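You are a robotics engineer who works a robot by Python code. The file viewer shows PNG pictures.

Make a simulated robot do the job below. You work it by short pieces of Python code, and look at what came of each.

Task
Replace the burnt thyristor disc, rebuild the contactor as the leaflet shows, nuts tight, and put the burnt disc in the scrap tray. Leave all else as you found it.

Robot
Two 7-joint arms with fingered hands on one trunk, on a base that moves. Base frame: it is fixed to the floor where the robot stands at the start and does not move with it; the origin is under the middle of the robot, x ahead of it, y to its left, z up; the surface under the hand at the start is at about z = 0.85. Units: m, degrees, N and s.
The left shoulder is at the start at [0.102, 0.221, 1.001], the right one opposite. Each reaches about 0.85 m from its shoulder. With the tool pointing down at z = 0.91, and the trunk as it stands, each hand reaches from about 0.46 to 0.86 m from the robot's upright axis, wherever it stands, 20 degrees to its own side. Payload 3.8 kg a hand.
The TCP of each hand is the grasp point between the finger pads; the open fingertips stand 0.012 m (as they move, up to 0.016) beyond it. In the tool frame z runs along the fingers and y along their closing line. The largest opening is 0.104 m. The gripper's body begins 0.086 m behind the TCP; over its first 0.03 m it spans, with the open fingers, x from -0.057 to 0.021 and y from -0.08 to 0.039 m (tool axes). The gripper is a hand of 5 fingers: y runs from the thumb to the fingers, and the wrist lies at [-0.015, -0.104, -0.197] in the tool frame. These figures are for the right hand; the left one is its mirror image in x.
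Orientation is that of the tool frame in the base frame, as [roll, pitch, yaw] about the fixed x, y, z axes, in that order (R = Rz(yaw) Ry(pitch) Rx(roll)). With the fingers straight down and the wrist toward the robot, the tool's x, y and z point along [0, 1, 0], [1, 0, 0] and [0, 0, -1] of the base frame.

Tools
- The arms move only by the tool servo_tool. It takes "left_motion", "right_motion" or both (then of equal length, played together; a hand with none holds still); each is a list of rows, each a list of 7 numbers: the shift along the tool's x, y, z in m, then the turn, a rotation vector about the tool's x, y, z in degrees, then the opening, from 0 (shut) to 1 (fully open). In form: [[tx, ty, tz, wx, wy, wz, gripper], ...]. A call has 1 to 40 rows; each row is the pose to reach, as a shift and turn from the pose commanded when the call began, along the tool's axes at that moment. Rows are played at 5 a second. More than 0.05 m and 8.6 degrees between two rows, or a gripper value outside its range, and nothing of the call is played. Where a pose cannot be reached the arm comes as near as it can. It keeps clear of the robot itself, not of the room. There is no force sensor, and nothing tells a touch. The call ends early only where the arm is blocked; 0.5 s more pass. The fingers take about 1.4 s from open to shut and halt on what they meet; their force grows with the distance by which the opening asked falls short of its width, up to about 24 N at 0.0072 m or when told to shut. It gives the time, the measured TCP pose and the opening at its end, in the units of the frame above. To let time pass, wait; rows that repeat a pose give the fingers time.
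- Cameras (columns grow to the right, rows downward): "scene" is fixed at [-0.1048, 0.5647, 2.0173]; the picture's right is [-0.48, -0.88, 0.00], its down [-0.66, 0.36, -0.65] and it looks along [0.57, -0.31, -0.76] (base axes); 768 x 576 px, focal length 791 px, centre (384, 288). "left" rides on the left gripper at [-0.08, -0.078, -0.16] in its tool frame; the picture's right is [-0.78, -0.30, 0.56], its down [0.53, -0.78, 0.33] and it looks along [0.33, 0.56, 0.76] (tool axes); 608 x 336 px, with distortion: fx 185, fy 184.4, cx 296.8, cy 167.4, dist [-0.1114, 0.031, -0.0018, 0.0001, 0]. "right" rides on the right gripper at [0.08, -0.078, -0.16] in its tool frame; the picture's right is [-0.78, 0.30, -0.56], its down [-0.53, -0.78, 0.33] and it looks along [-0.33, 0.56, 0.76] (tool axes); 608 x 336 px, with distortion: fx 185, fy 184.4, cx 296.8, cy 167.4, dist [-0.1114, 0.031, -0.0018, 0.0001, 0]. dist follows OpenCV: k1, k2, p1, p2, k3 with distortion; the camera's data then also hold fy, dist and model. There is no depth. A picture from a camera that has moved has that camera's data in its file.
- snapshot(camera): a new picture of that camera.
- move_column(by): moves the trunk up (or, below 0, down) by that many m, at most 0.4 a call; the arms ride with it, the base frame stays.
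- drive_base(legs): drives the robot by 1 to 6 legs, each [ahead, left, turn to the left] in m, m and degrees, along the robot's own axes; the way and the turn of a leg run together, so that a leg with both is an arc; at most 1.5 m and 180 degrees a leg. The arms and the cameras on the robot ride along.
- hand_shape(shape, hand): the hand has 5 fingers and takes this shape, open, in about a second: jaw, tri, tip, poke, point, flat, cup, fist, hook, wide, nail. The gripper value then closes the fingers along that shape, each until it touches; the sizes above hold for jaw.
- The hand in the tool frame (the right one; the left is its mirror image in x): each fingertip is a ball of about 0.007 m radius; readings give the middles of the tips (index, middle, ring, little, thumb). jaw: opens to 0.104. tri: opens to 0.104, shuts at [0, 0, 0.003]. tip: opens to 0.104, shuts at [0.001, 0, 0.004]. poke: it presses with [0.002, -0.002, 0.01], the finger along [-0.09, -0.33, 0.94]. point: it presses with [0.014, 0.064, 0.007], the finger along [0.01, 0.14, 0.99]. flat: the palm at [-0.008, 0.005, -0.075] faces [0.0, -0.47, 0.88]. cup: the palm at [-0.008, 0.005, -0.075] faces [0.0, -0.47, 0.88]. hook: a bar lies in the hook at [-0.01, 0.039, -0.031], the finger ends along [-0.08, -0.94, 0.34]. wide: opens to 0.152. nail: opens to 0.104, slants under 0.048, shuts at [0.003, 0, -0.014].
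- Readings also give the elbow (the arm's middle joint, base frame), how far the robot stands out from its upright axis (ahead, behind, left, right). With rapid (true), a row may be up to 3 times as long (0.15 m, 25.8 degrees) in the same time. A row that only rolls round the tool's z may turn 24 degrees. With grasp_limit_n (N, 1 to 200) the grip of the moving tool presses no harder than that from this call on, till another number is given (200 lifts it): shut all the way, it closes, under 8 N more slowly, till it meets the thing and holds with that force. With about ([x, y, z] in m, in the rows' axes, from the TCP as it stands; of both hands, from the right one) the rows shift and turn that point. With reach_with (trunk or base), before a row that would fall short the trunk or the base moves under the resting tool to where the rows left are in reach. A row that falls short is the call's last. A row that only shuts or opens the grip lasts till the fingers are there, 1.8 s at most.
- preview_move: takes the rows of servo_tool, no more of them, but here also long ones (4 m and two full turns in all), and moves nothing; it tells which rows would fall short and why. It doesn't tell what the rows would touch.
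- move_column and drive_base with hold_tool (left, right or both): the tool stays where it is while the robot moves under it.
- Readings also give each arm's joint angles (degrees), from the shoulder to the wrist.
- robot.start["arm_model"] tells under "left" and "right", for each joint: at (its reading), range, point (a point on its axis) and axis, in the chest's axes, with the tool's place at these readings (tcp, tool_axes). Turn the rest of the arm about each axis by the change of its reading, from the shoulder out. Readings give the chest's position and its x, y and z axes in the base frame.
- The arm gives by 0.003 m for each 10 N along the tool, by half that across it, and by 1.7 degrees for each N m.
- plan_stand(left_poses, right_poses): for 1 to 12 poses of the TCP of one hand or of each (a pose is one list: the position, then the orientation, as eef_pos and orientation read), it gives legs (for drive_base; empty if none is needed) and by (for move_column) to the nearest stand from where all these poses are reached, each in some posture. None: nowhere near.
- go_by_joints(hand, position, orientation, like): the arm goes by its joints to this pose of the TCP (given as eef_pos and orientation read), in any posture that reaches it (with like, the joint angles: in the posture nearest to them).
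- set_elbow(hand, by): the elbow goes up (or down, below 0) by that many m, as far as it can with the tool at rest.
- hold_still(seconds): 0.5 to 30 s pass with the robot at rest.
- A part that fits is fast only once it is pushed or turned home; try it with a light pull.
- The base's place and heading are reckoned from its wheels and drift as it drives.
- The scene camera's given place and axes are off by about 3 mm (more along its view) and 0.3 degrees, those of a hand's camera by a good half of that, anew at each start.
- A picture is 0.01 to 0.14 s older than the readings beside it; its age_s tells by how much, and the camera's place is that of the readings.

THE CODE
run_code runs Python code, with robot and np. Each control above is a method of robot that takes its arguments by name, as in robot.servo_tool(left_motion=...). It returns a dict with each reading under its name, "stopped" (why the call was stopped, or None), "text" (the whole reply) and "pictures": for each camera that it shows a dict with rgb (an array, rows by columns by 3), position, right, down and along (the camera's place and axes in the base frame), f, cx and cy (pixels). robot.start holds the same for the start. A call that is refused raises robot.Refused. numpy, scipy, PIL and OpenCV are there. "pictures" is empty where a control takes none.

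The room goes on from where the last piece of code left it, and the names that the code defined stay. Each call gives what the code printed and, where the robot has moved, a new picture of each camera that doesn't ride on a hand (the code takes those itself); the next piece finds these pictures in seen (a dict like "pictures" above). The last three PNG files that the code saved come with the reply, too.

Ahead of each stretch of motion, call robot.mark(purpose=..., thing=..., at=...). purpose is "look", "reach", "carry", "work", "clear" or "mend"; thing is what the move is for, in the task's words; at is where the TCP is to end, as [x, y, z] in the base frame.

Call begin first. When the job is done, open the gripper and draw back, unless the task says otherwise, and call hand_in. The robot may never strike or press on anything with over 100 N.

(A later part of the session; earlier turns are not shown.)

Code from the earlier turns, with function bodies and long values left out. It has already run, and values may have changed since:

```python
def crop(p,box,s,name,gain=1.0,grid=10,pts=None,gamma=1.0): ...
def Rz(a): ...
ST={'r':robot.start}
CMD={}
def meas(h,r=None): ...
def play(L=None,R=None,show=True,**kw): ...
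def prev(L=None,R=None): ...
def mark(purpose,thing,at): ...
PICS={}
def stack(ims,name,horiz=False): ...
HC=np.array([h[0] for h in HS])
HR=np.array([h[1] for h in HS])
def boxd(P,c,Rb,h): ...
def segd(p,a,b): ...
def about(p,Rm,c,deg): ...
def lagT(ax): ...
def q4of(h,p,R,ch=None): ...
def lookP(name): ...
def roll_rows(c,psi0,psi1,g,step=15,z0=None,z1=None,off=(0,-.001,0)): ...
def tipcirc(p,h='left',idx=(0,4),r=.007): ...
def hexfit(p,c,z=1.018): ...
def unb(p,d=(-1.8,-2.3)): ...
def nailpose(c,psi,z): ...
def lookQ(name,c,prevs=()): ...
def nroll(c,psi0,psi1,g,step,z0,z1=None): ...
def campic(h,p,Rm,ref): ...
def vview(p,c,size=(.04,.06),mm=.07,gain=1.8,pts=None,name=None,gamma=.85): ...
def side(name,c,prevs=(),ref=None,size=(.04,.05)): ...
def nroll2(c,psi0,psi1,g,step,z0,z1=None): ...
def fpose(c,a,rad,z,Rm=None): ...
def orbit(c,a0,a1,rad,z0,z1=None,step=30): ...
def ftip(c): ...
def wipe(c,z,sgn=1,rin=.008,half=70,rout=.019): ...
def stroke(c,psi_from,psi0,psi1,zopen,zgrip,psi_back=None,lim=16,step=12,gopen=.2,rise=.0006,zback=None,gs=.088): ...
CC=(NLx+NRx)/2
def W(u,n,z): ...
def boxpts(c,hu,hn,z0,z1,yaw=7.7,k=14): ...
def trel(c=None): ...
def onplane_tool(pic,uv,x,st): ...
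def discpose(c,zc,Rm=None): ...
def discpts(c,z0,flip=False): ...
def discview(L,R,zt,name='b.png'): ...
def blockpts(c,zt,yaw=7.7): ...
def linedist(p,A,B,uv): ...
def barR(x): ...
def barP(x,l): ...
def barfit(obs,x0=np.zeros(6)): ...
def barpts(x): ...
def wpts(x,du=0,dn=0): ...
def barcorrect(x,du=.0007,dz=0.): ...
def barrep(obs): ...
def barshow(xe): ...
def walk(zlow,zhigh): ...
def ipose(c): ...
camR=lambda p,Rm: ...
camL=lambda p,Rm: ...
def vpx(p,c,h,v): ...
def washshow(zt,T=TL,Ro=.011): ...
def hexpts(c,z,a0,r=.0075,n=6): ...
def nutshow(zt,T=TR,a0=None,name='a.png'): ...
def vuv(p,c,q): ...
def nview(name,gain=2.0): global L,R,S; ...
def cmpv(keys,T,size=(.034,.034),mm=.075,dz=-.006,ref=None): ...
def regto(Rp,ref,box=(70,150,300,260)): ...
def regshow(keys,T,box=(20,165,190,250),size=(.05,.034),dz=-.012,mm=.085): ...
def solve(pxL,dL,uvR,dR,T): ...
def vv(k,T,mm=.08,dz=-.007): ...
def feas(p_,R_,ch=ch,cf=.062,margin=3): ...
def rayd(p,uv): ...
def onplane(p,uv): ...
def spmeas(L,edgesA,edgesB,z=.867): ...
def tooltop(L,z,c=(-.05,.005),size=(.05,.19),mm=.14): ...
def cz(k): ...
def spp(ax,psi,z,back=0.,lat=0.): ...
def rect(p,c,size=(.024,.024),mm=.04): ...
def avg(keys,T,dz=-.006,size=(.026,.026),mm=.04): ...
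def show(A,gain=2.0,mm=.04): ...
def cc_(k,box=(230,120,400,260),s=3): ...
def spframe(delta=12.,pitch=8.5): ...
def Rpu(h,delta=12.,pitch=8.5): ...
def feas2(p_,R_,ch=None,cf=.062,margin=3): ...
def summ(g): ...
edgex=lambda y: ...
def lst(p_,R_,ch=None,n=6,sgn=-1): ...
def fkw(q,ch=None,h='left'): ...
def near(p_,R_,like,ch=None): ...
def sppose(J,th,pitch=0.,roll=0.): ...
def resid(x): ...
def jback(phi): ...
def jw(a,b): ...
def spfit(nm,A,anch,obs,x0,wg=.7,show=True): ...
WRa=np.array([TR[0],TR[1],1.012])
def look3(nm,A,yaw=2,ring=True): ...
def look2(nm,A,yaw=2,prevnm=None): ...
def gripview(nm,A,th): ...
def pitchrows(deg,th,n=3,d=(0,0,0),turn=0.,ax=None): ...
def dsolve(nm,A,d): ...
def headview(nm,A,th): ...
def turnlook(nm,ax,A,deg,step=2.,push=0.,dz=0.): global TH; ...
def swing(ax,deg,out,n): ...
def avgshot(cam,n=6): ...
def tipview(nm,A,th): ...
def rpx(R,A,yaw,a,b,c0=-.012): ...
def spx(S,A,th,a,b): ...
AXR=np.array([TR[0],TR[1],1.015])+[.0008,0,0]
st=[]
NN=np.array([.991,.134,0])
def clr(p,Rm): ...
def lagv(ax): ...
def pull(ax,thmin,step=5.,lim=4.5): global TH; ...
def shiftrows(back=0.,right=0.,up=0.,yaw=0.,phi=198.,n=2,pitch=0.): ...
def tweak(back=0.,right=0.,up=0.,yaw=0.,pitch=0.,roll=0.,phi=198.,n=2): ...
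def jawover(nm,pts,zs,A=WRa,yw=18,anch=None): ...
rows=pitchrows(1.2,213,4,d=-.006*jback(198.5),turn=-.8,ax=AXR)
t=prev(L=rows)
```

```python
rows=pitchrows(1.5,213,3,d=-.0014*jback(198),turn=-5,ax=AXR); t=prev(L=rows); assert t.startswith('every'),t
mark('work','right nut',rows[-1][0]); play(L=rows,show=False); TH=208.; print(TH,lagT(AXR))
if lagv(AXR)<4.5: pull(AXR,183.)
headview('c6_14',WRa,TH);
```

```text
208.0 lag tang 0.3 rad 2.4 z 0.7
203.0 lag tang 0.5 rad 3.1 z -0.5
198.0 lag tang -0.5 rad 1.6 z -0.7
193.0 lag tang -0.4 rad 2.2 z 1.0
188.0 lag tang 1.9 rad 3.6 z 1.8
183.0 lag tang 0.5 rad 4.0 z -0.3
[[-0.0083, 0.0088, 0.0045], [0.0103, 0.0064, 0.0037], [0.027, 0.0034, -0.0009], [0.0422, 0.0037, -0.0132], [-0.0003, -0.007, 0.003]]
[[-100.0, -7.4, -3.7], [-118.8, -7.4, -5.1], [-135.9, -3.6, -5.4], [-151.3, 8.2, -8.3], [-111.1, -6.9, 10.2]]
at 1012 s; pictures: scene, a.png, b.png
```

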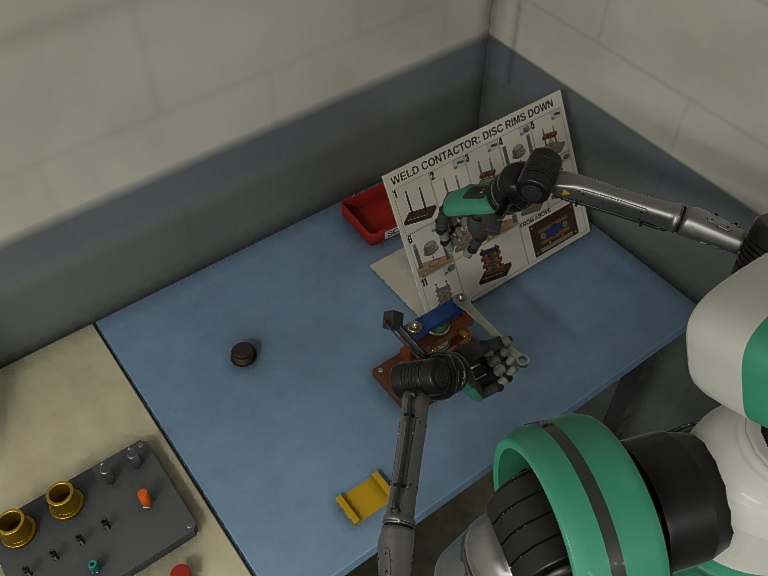

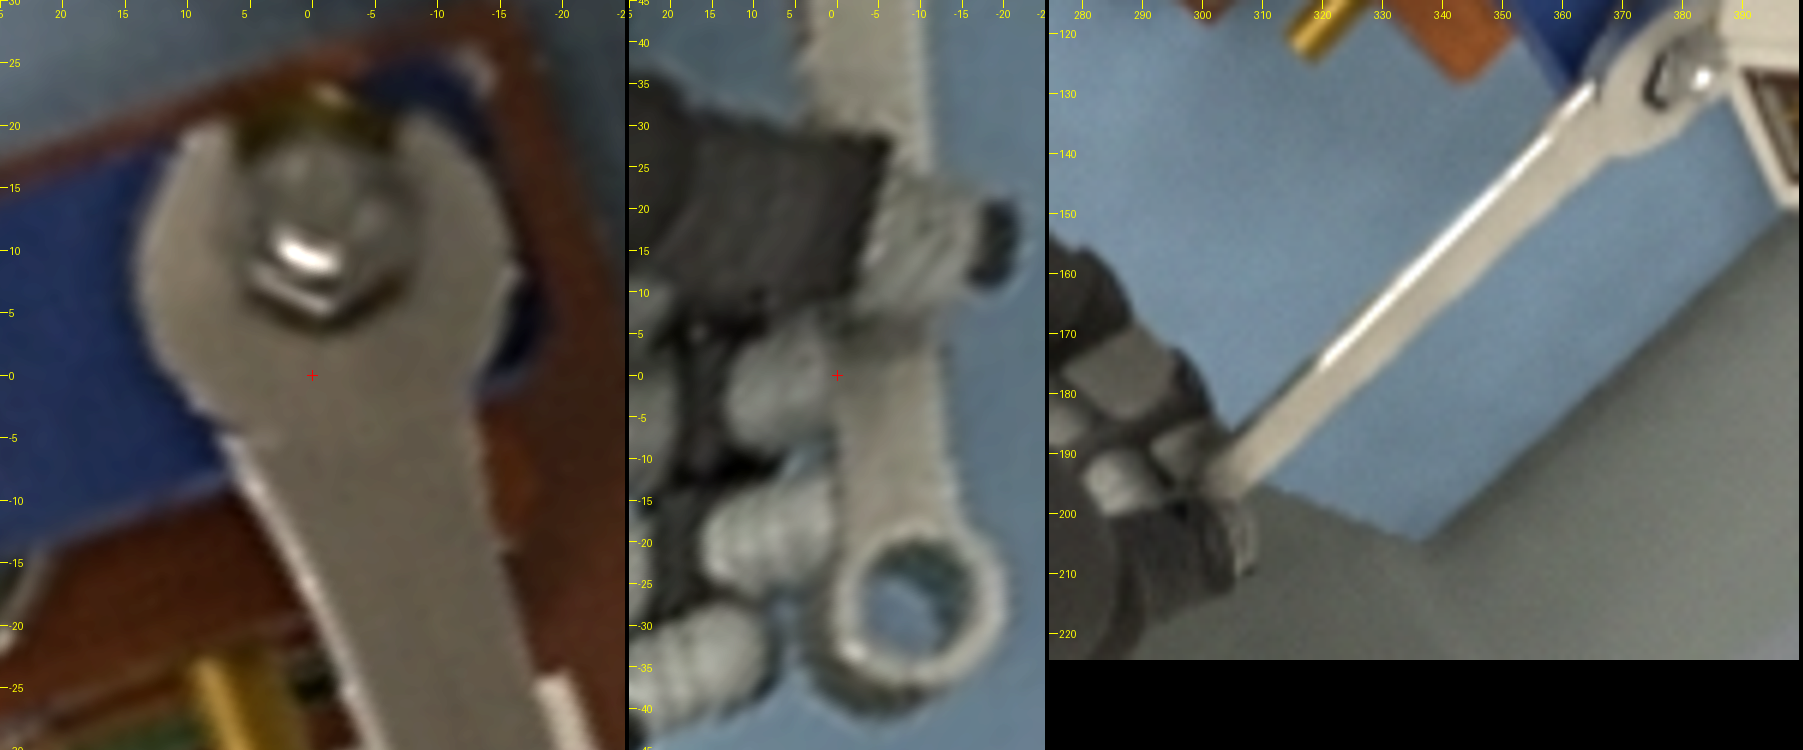

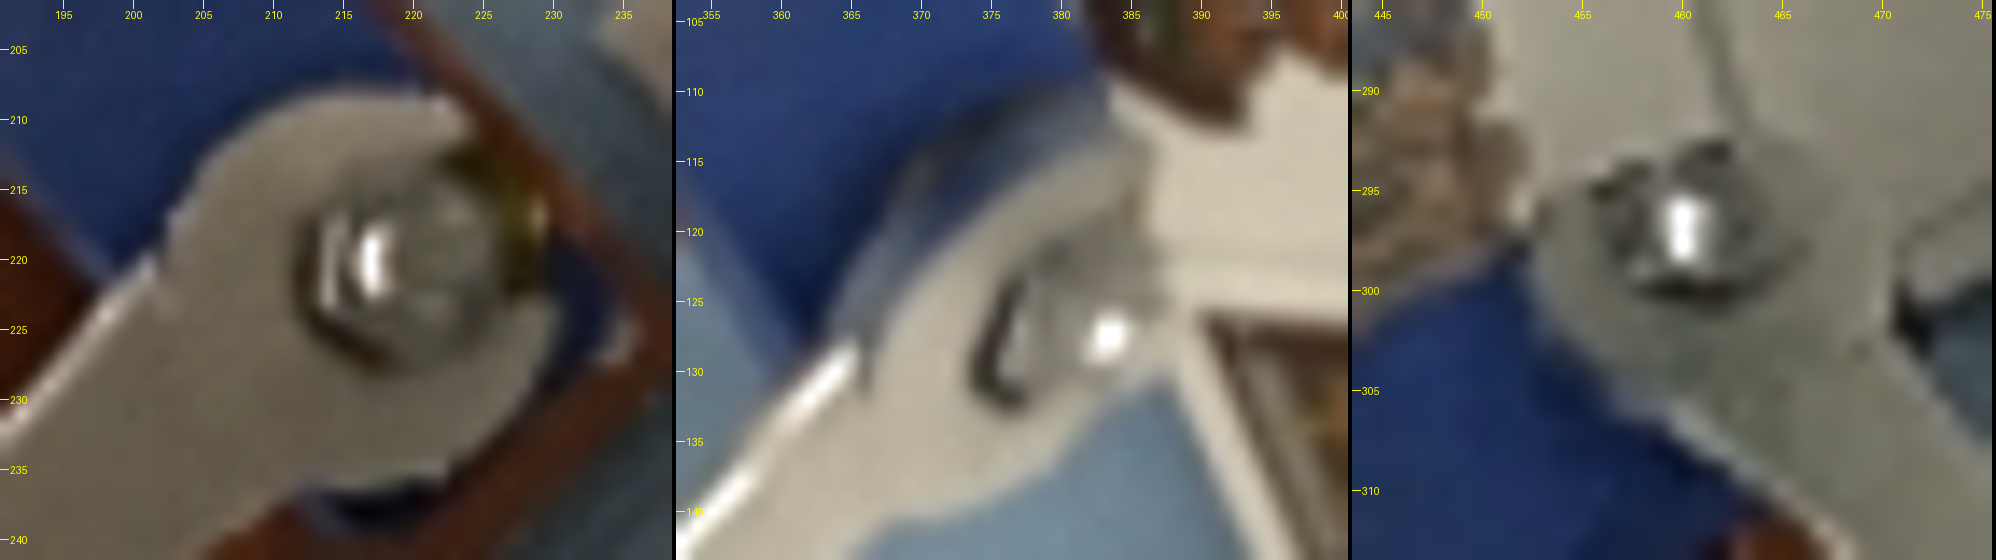

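```python
pull(AXR,163.)
headview('c6_15',WRa,TH);
```

```text
178.0 lag tang 2.2 rad 2.9 z 0.2
173.0 lag tang 0.8 rad 2.9 z -0.0
168.0 lag tang 2.5 rad 1.5 z -0.1
163.0 lag tang 4.6 rad 2.3 z 0.8
[[-0.0068, 0.008, 0.0039], [0.0108, 0.0061, 0.0027], [0.0269, 0.0026, -0.0012], [0.0422, 0.0037, -0.0132], [-0.0003, -0.007, 0.003]]
[[-100.0, -10.6, -2.1], [-117.6, -10.2, -3.7], [-134.3, -7.2, -3.3], [-149.6, 4.2, -7.0], [-109.3, -10.6, 11.3]]
at 1015 s; pictures: scene, a.png, b.png
```

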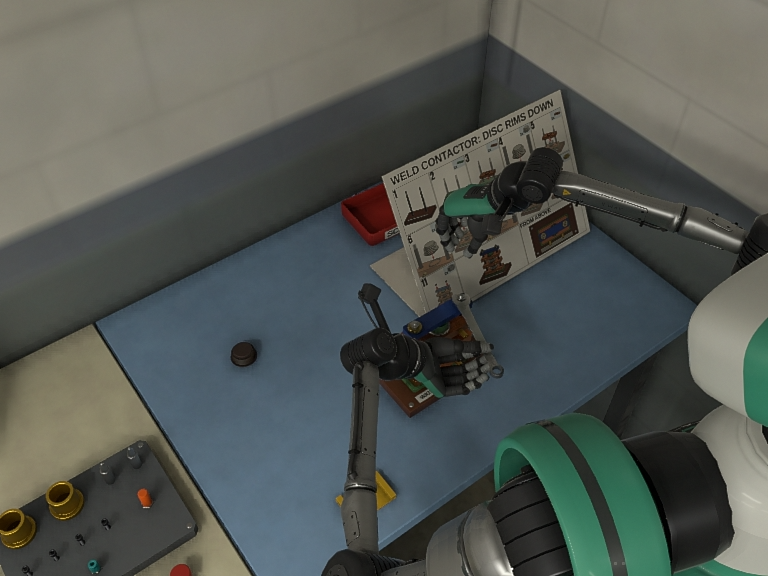

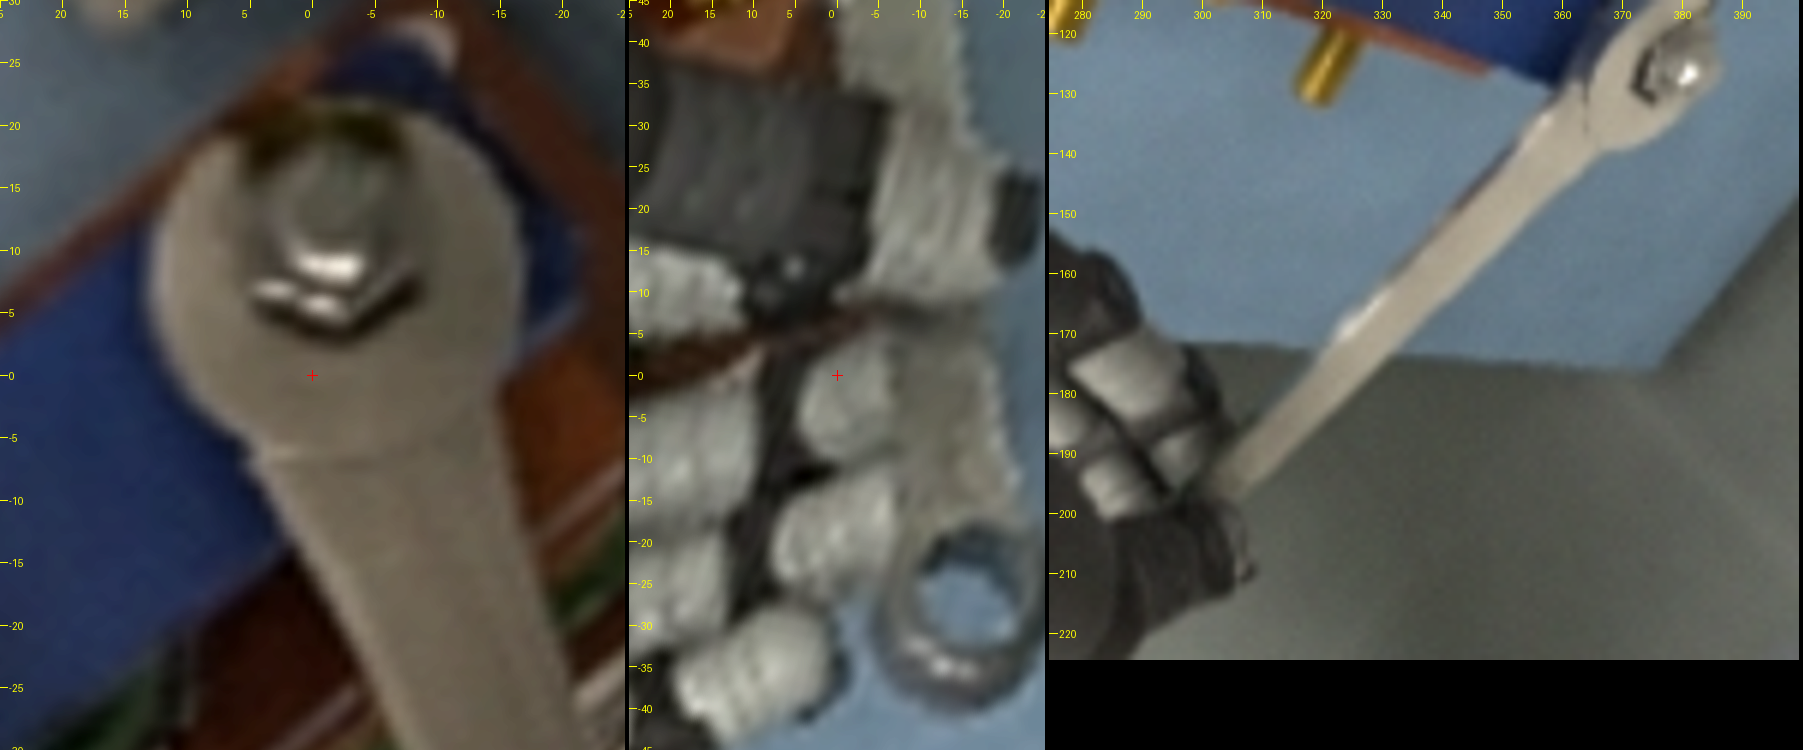

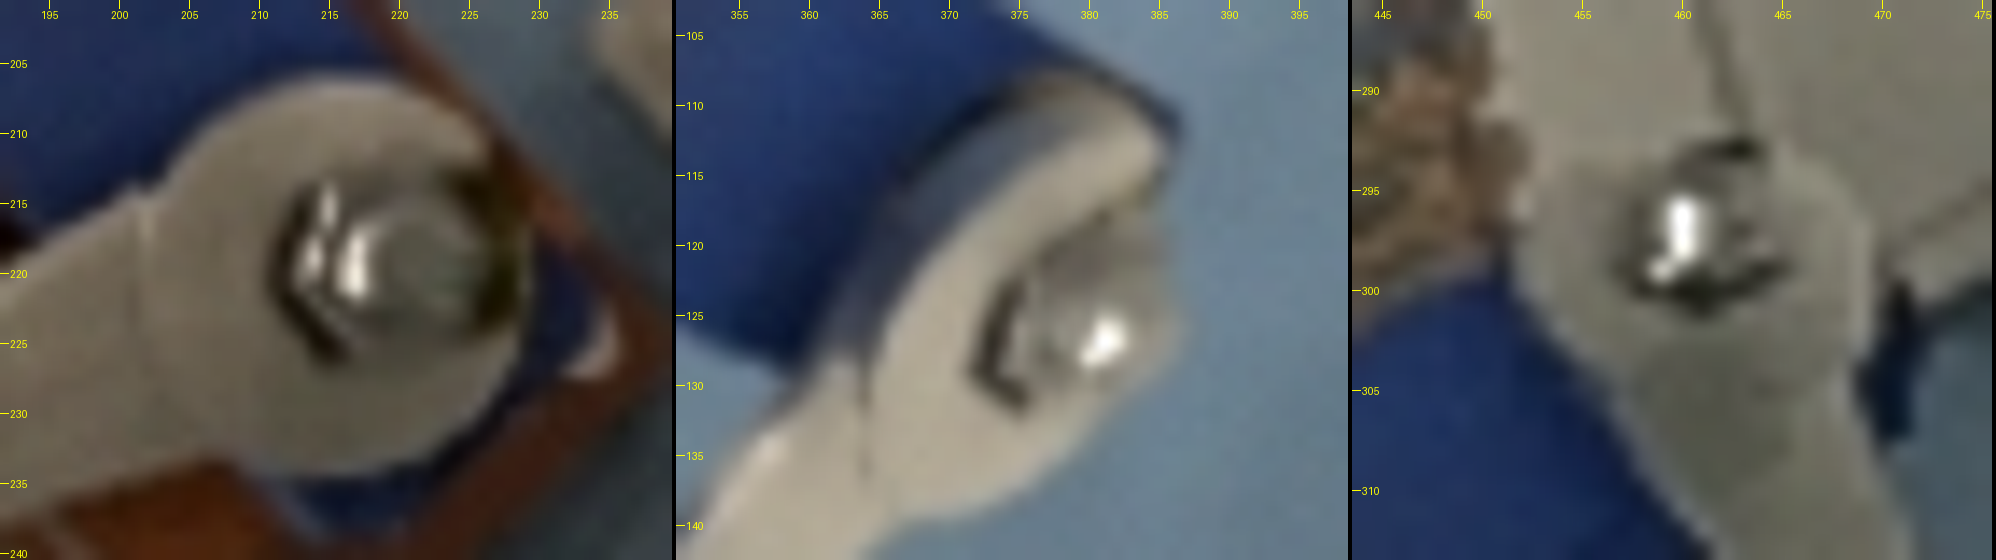

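```python
def spang(nm,A=WRa):
    S=unb(PICS[nm,'s'],(-.5,-.9)); return S
pull(AXR,160.,step=3,lim=8)
headview('c6_16',WRa,163.);
```

```text
160.0 lag tang 3.5 rad 0.9 z 1.9
[[-0.0068, 0.008, 0.0039], [0.0108, 0.0061, 0.0027], [0.0267, 0.0021, -0.0007], [0.0422, 0.0037, -0.0132], [-0.0003, -0.007, 0.003]]
[[-99.0, -4.3, -1.0], [-116.6, -3.0, -2.6], [-132.9, 0.4, -1.7], [-147.8, 13.1, -5.9], [-108.3, -3.8, 12.4]]
at 1016 s; pictures: scene, a.png, b.png
```

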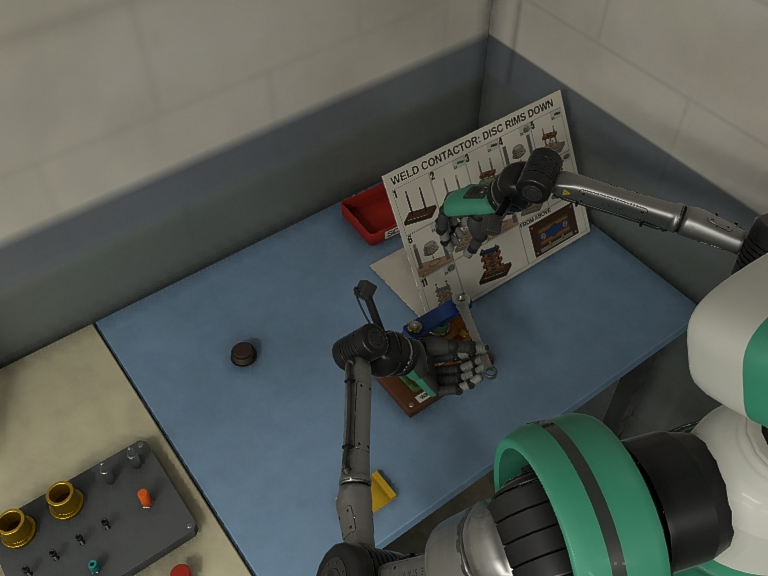

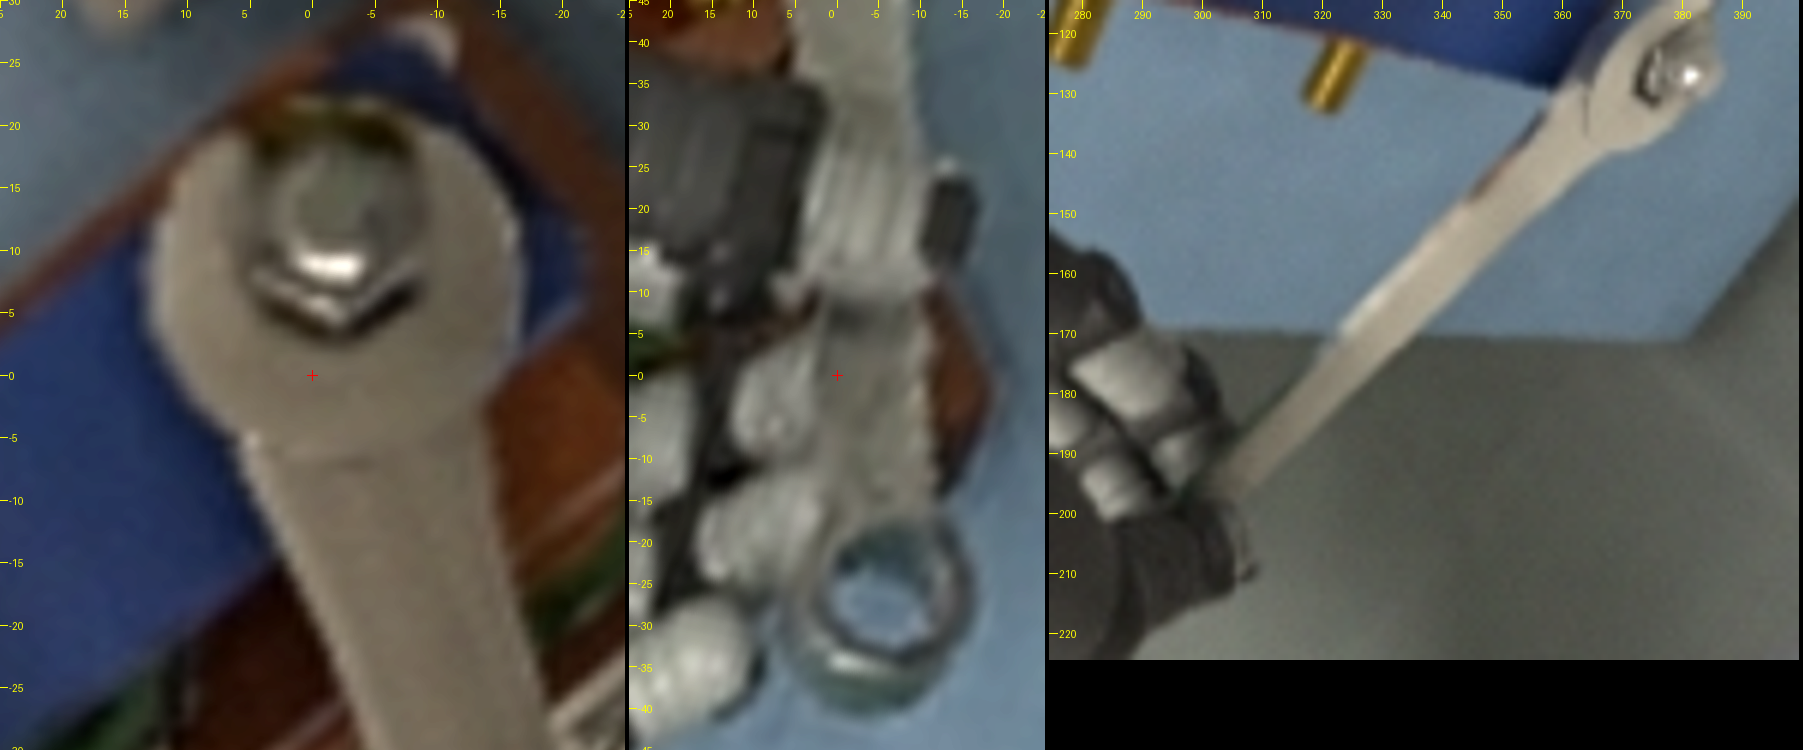

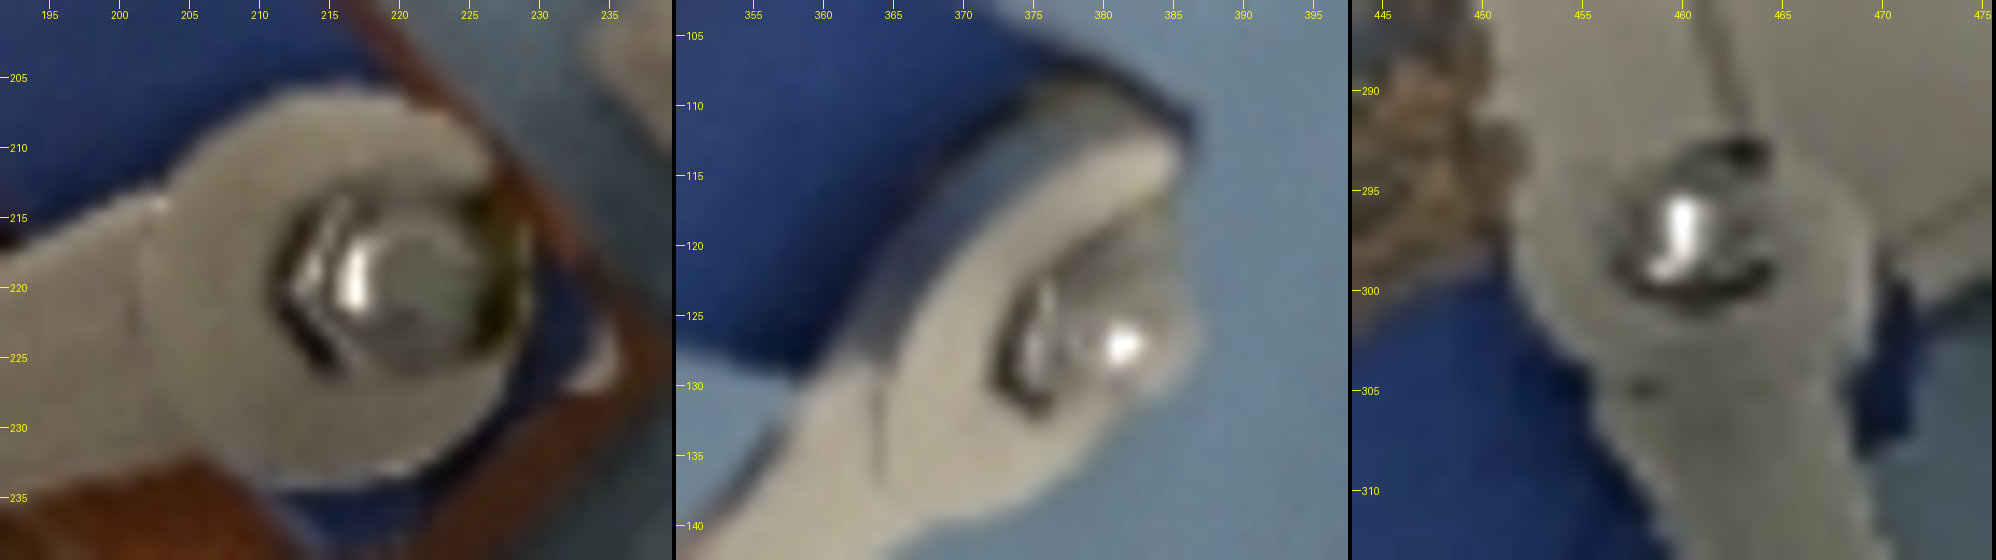

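```python
for d in [0,-5,-10,-12.5,-15,-20]:
    q,Q=about(*CMD['left'],AXR,d)
    try: print(d,clr(q,Q))
    except Exception as e: print(e)
print(meas('left'),ST['r']['left_joint angles'])
```

```text
0 (10, 14)
-5 (1, 14)
-10 (-5, 14)
-12.5 (-4, 14)
-15 (-3, 14)
-20 (-2, 14)
(array([0.4667, 0.0814, 1.0176]), array([[-0.9344,  0.1983, -0.296 ],
       [ 0.2964, -0.0281, -0.9546],
       [-0.1977, -0.9797, -0.0325]])) [12.9, 33.2, -16.9, 95.4, 84.3, -78.7, 94.3]
at 1016 s; pictures: none, as the robot has not moved
```

```python
print(st,NN); print(np.c_[HC,HR].round(3))
for d in [0,-3,-5,-10,-12.5]:
    q,Q=about(*CMD['left'],AXR,d); P=HC@Q.T+q
    dd=[np.min([segd(x,s_,s_+NN*.03) for s_ in st])-.0045 for x in P]
    d2=boxd(P,np.array([CC[0],CC[1],.9175]),Rz(7.7),np.array([.027,.066,.0675])); d3=boxd(P,np.array([CC[0],CC[1],1.0]),Rz(7.7),np.array([.015,.064,.024]))
    print(d,P[14],[(int((a-HR).min()*1e3),int((a-HR).argmin())) for a in (np.array(dd),d2,d3)])
S,L,R=PICS['c6_16','s'],PICS['c6_16','l'],PICS['c6_16','r']
stack([crop(S,(340,270,520,420),5,None,gain=1.7),crop(R,(90,100,280,300),4,None,gain=1.8)],'a.png',True)
crop(L,(150,0,450,240),4,'b.png',gain=1.6,grid=20)
```

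```text
[array([0.5182, 0.12  , 0.9732]), array([0.526 , 0.0645, 0.9723])] [0.991 0.134 0.   ]
[[-0.006  0.009  0.003  0.008]
 [ 0.011  0.007  0.004  0.008]
 [ 0.028  0.005  0.     0.008]
 [ 0.043  0.006 -0.012  0.008]
 [ 0.    -0.006  0.001  0.008]
 [ 0.    -0.025 -0.03   0.011]
 [ 0.    -0.04  -0.07   0.018]
 [ 0.018  0.    -0.1    0.04 ]
 [ 0.018 -0.045 -0.13   0.042]
 [ 0.015 -0.075 -0.16   0.042]
 [ 0.015 -0.104 -0.197  0.06 ]
 [-0.08  -0.078 -0.16   0.028]
 [-0.008  0.018 -0.018  0.009]
 [-0.008  0.03  -0.04   0.011]
 [-0.008  0.032 -0.078  0.012]
 [ 0.011  0.018 -0.018  0.009]
 [ 0.011  0.03  -0.04   0.011]
 [ 0.011  0.032 -0.078  0.012]
 [ 0.029  0.018 -0.018  0.009]
 [ 0.029  0.03  -0.04   0.011]
 [ 0.029  0.032 -0.078  0.012]
 [ 0.046  0.018 -0.018  0.009]
 [ 0.046  0.03  -0.04   0.011]
 [ 0.046  0.032 -0.078  0.012]]
0 [0.5054 0.1558 0.9886] [(13, 13), (10, 14), (22, 14)]
-3 [0.511  0.159  0.9886] [(10, 13), (4, 14), (16, 14)]
-5 [0.5148 0.161  0.9886] [(9, 13), (1, 14), (12, 14)]
-10 [0.5247 0.1654 0.9886] [(7, 13), (-5, 14), (3, 14)]
-12.5 [0.5297 0.1673 0.9886] [(7, 13), (-4, 14), (0, 14)]
at 1016 s; pictures: a.png, b.png
```

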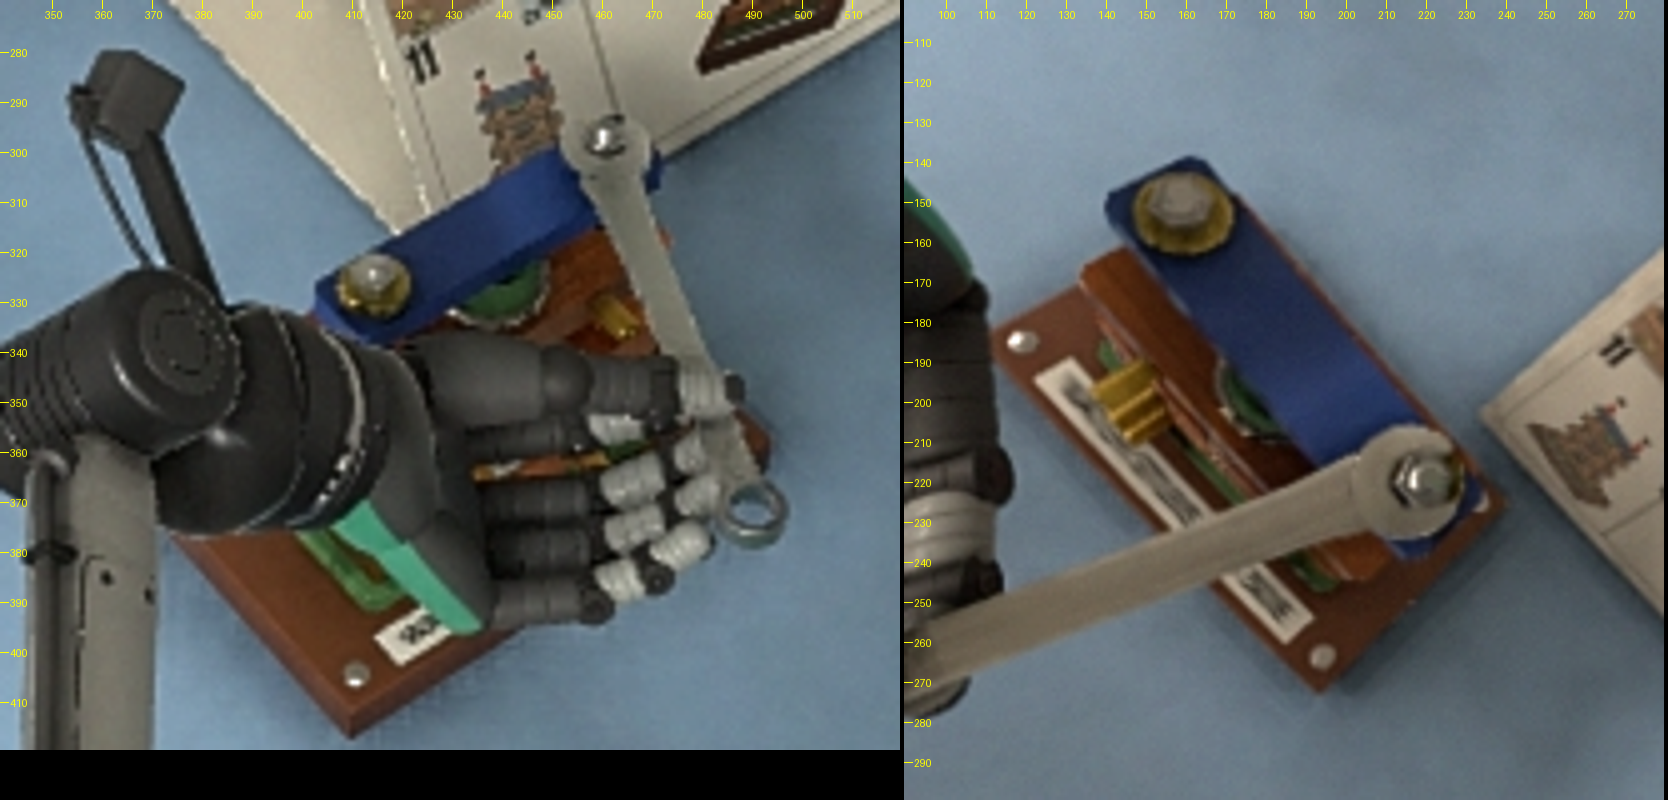

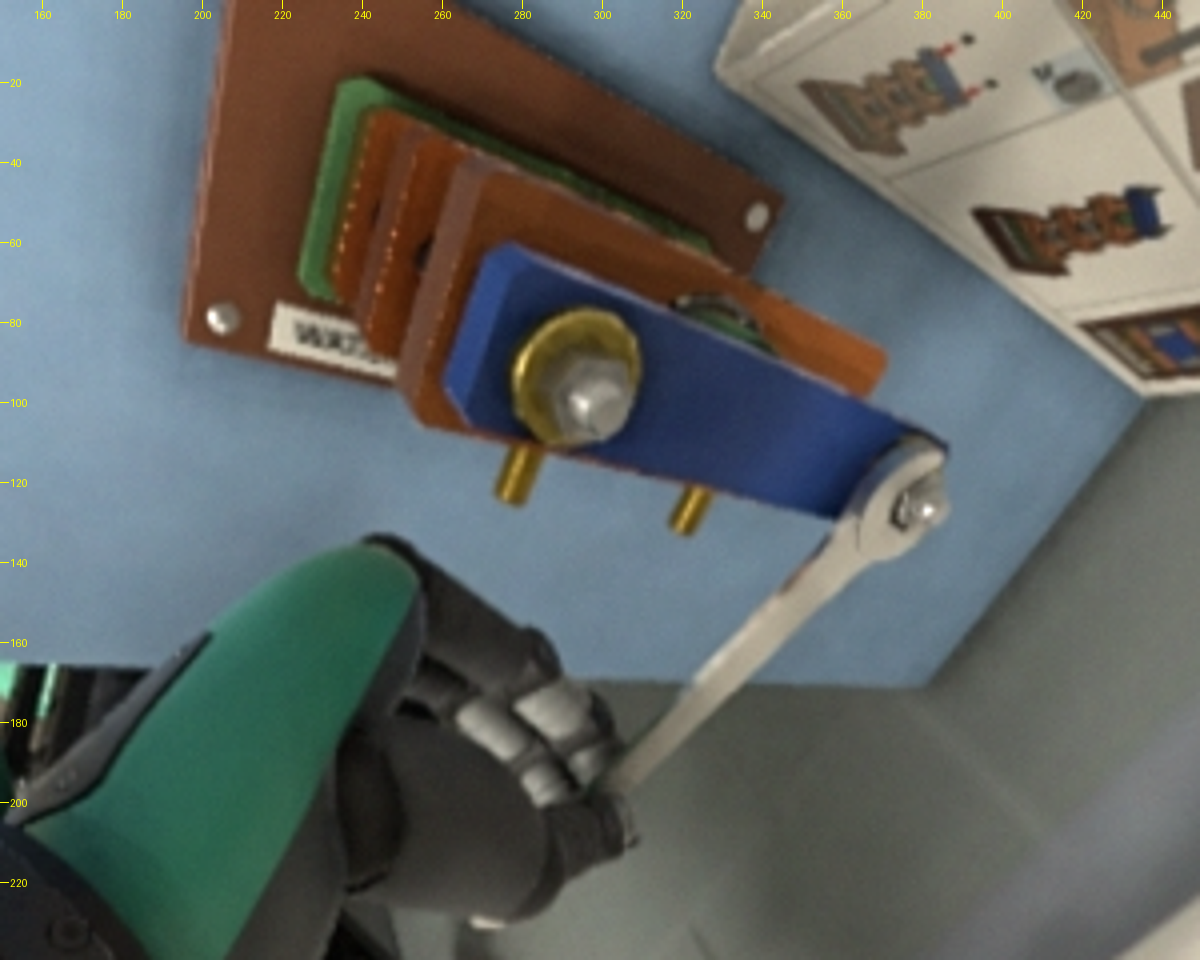

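```python
def pull2(ax,deg,k=0.,n=2):
    global TH
    p,Rm=CMD['left']; rows=[]
    for i in range(1,n+1):
        q,_=about(p,Rm,ax,-deg*i/n); rows.append((q,Rz(-deg*i/n*k)@Rm,0.))
    t=prev(L=rows); assert t.startswith('every'),t
    c=clr(*rows[-1][:2]); assert c[0]>=5,c
    mark('work','right nut',rows[-1][0]); play(L=rows,show=False); TH-=deg; print(TH,lagT(ax),c)
for d in (4,8,12,16,20):
    q,_=about(*CMD['left'],AXR,-d); print(d,clr(q,CMD['left'][1]),clr(q,Rz(-.3*d)@CMD['left'][1]))
pull2(AXR,5,0.)
headview('c6_17',WRa,163.);
```

```text
4 (7, 14) (6, 14)
8 (7, 14) (3, 14)
12 (8, 14) (4, 14)
16 (11, 13) (7, 14)
20 (6, 13) (3, 13)
155.0 lag tang 6.4 rad 2.2 z 1.6 (7, 14)
[[-0.0068, 0.008, 0.0039], [0.0108, 0.0061, 0.0027], [0.0267, 0.0021, -0.0007], [0.0422, 0.0037, -0.0132], [-0.0003, -0.007, 0.003]]
[[-100.2, 2.4, -1.3], [-117.8, 3.7, -2.9], [-134.2, 7.2, -2.0], [-148.9, 20.0, -6.2], [-109.5, 2.9, 12.1]]
at 1017 s; pictures: scene, a.png, b.png
```

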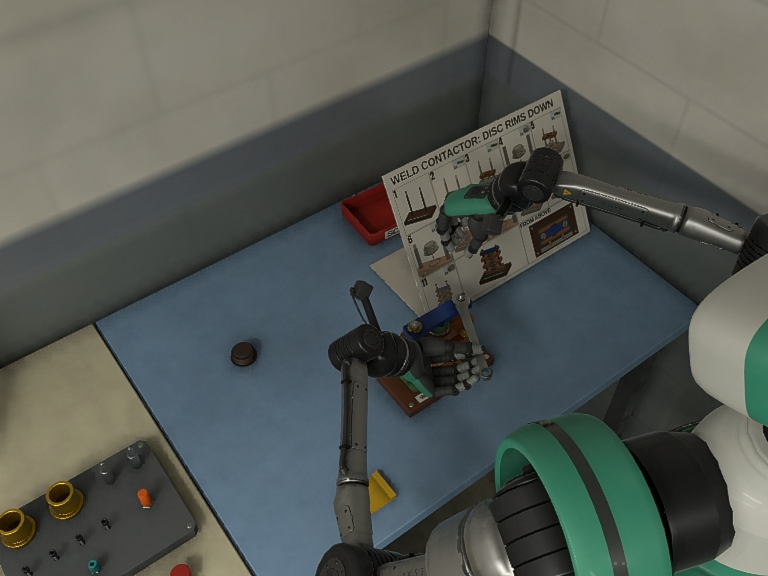

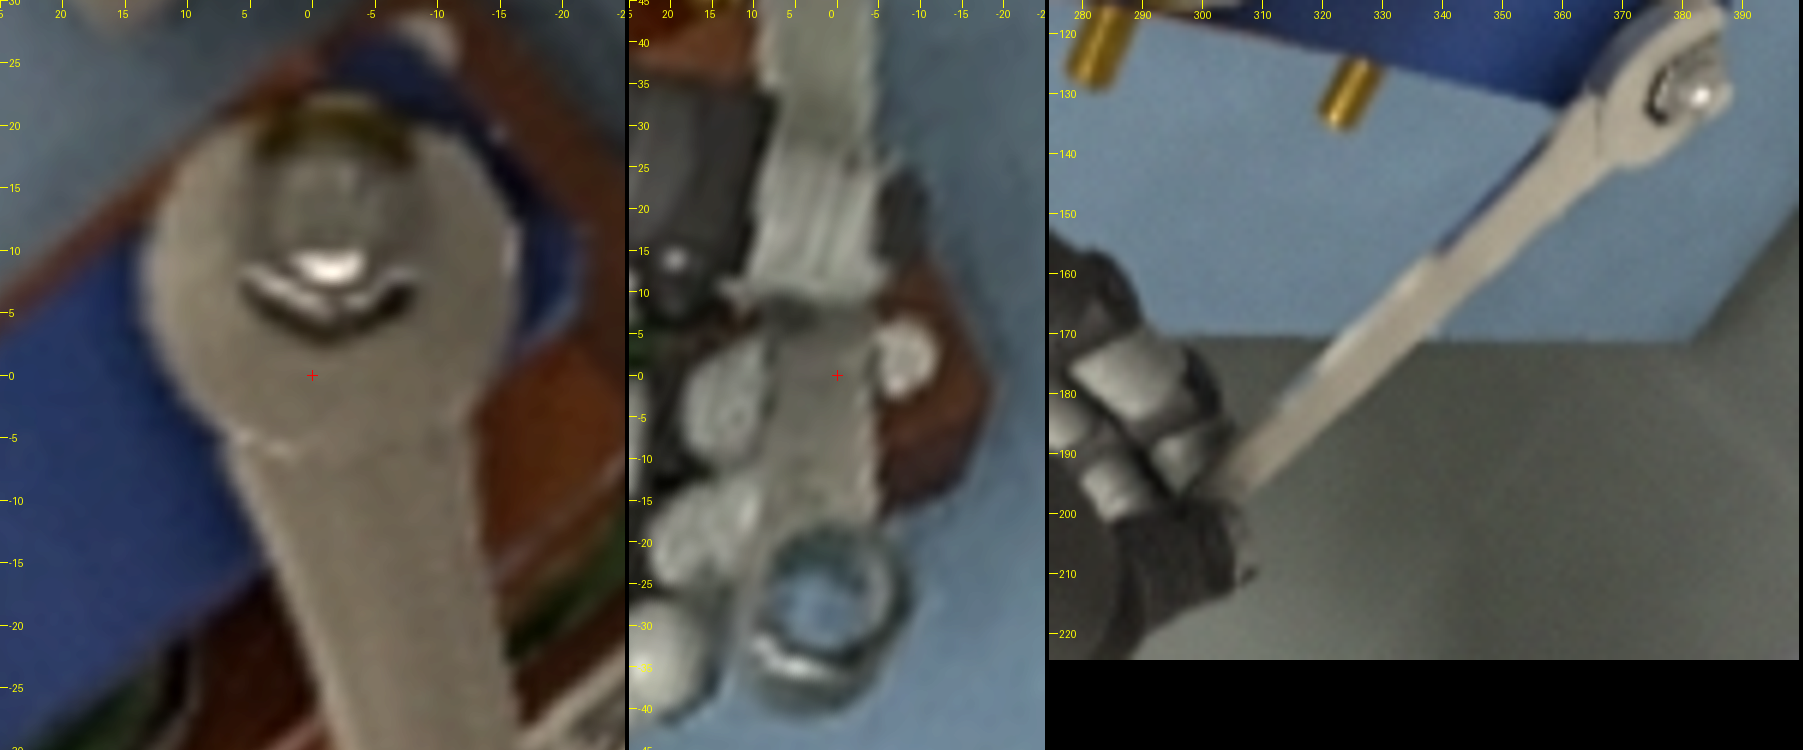

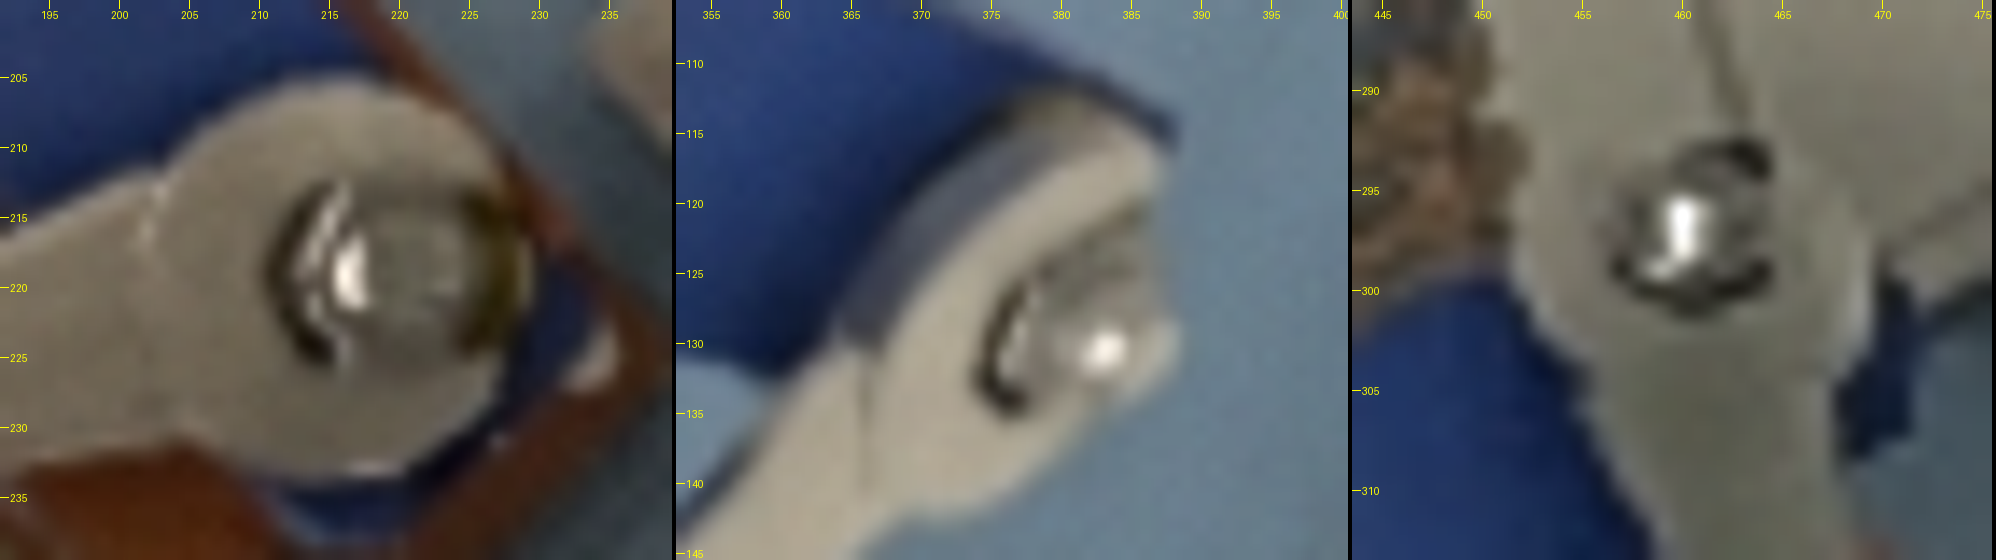

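```python
pull2(AXR,2,0.)
headview('c6_18',WRa,163.);
```

```text
153.0 lag tang 5.7 rad 3.0 z -0.2 (7, 14)
[[-0.0092, 0.0077, 0.0029], [0.0111, 0.0057, 0.0029], [0.0267, 0.0021, -0.0007], [0.0422, 0.0037, -0.0132], [-0.0008, -0.0073, 0.0024]]
[[-98.4, 7.8, -2.3], [-118.7, 8.2, -4.4], [-134.6, 11.9, -3.8], [-149.3, 24.8, -8.0], [-109.6, 8.0, 10.7]]
at 1018 s; pictures: scene, a.png, b.png
```

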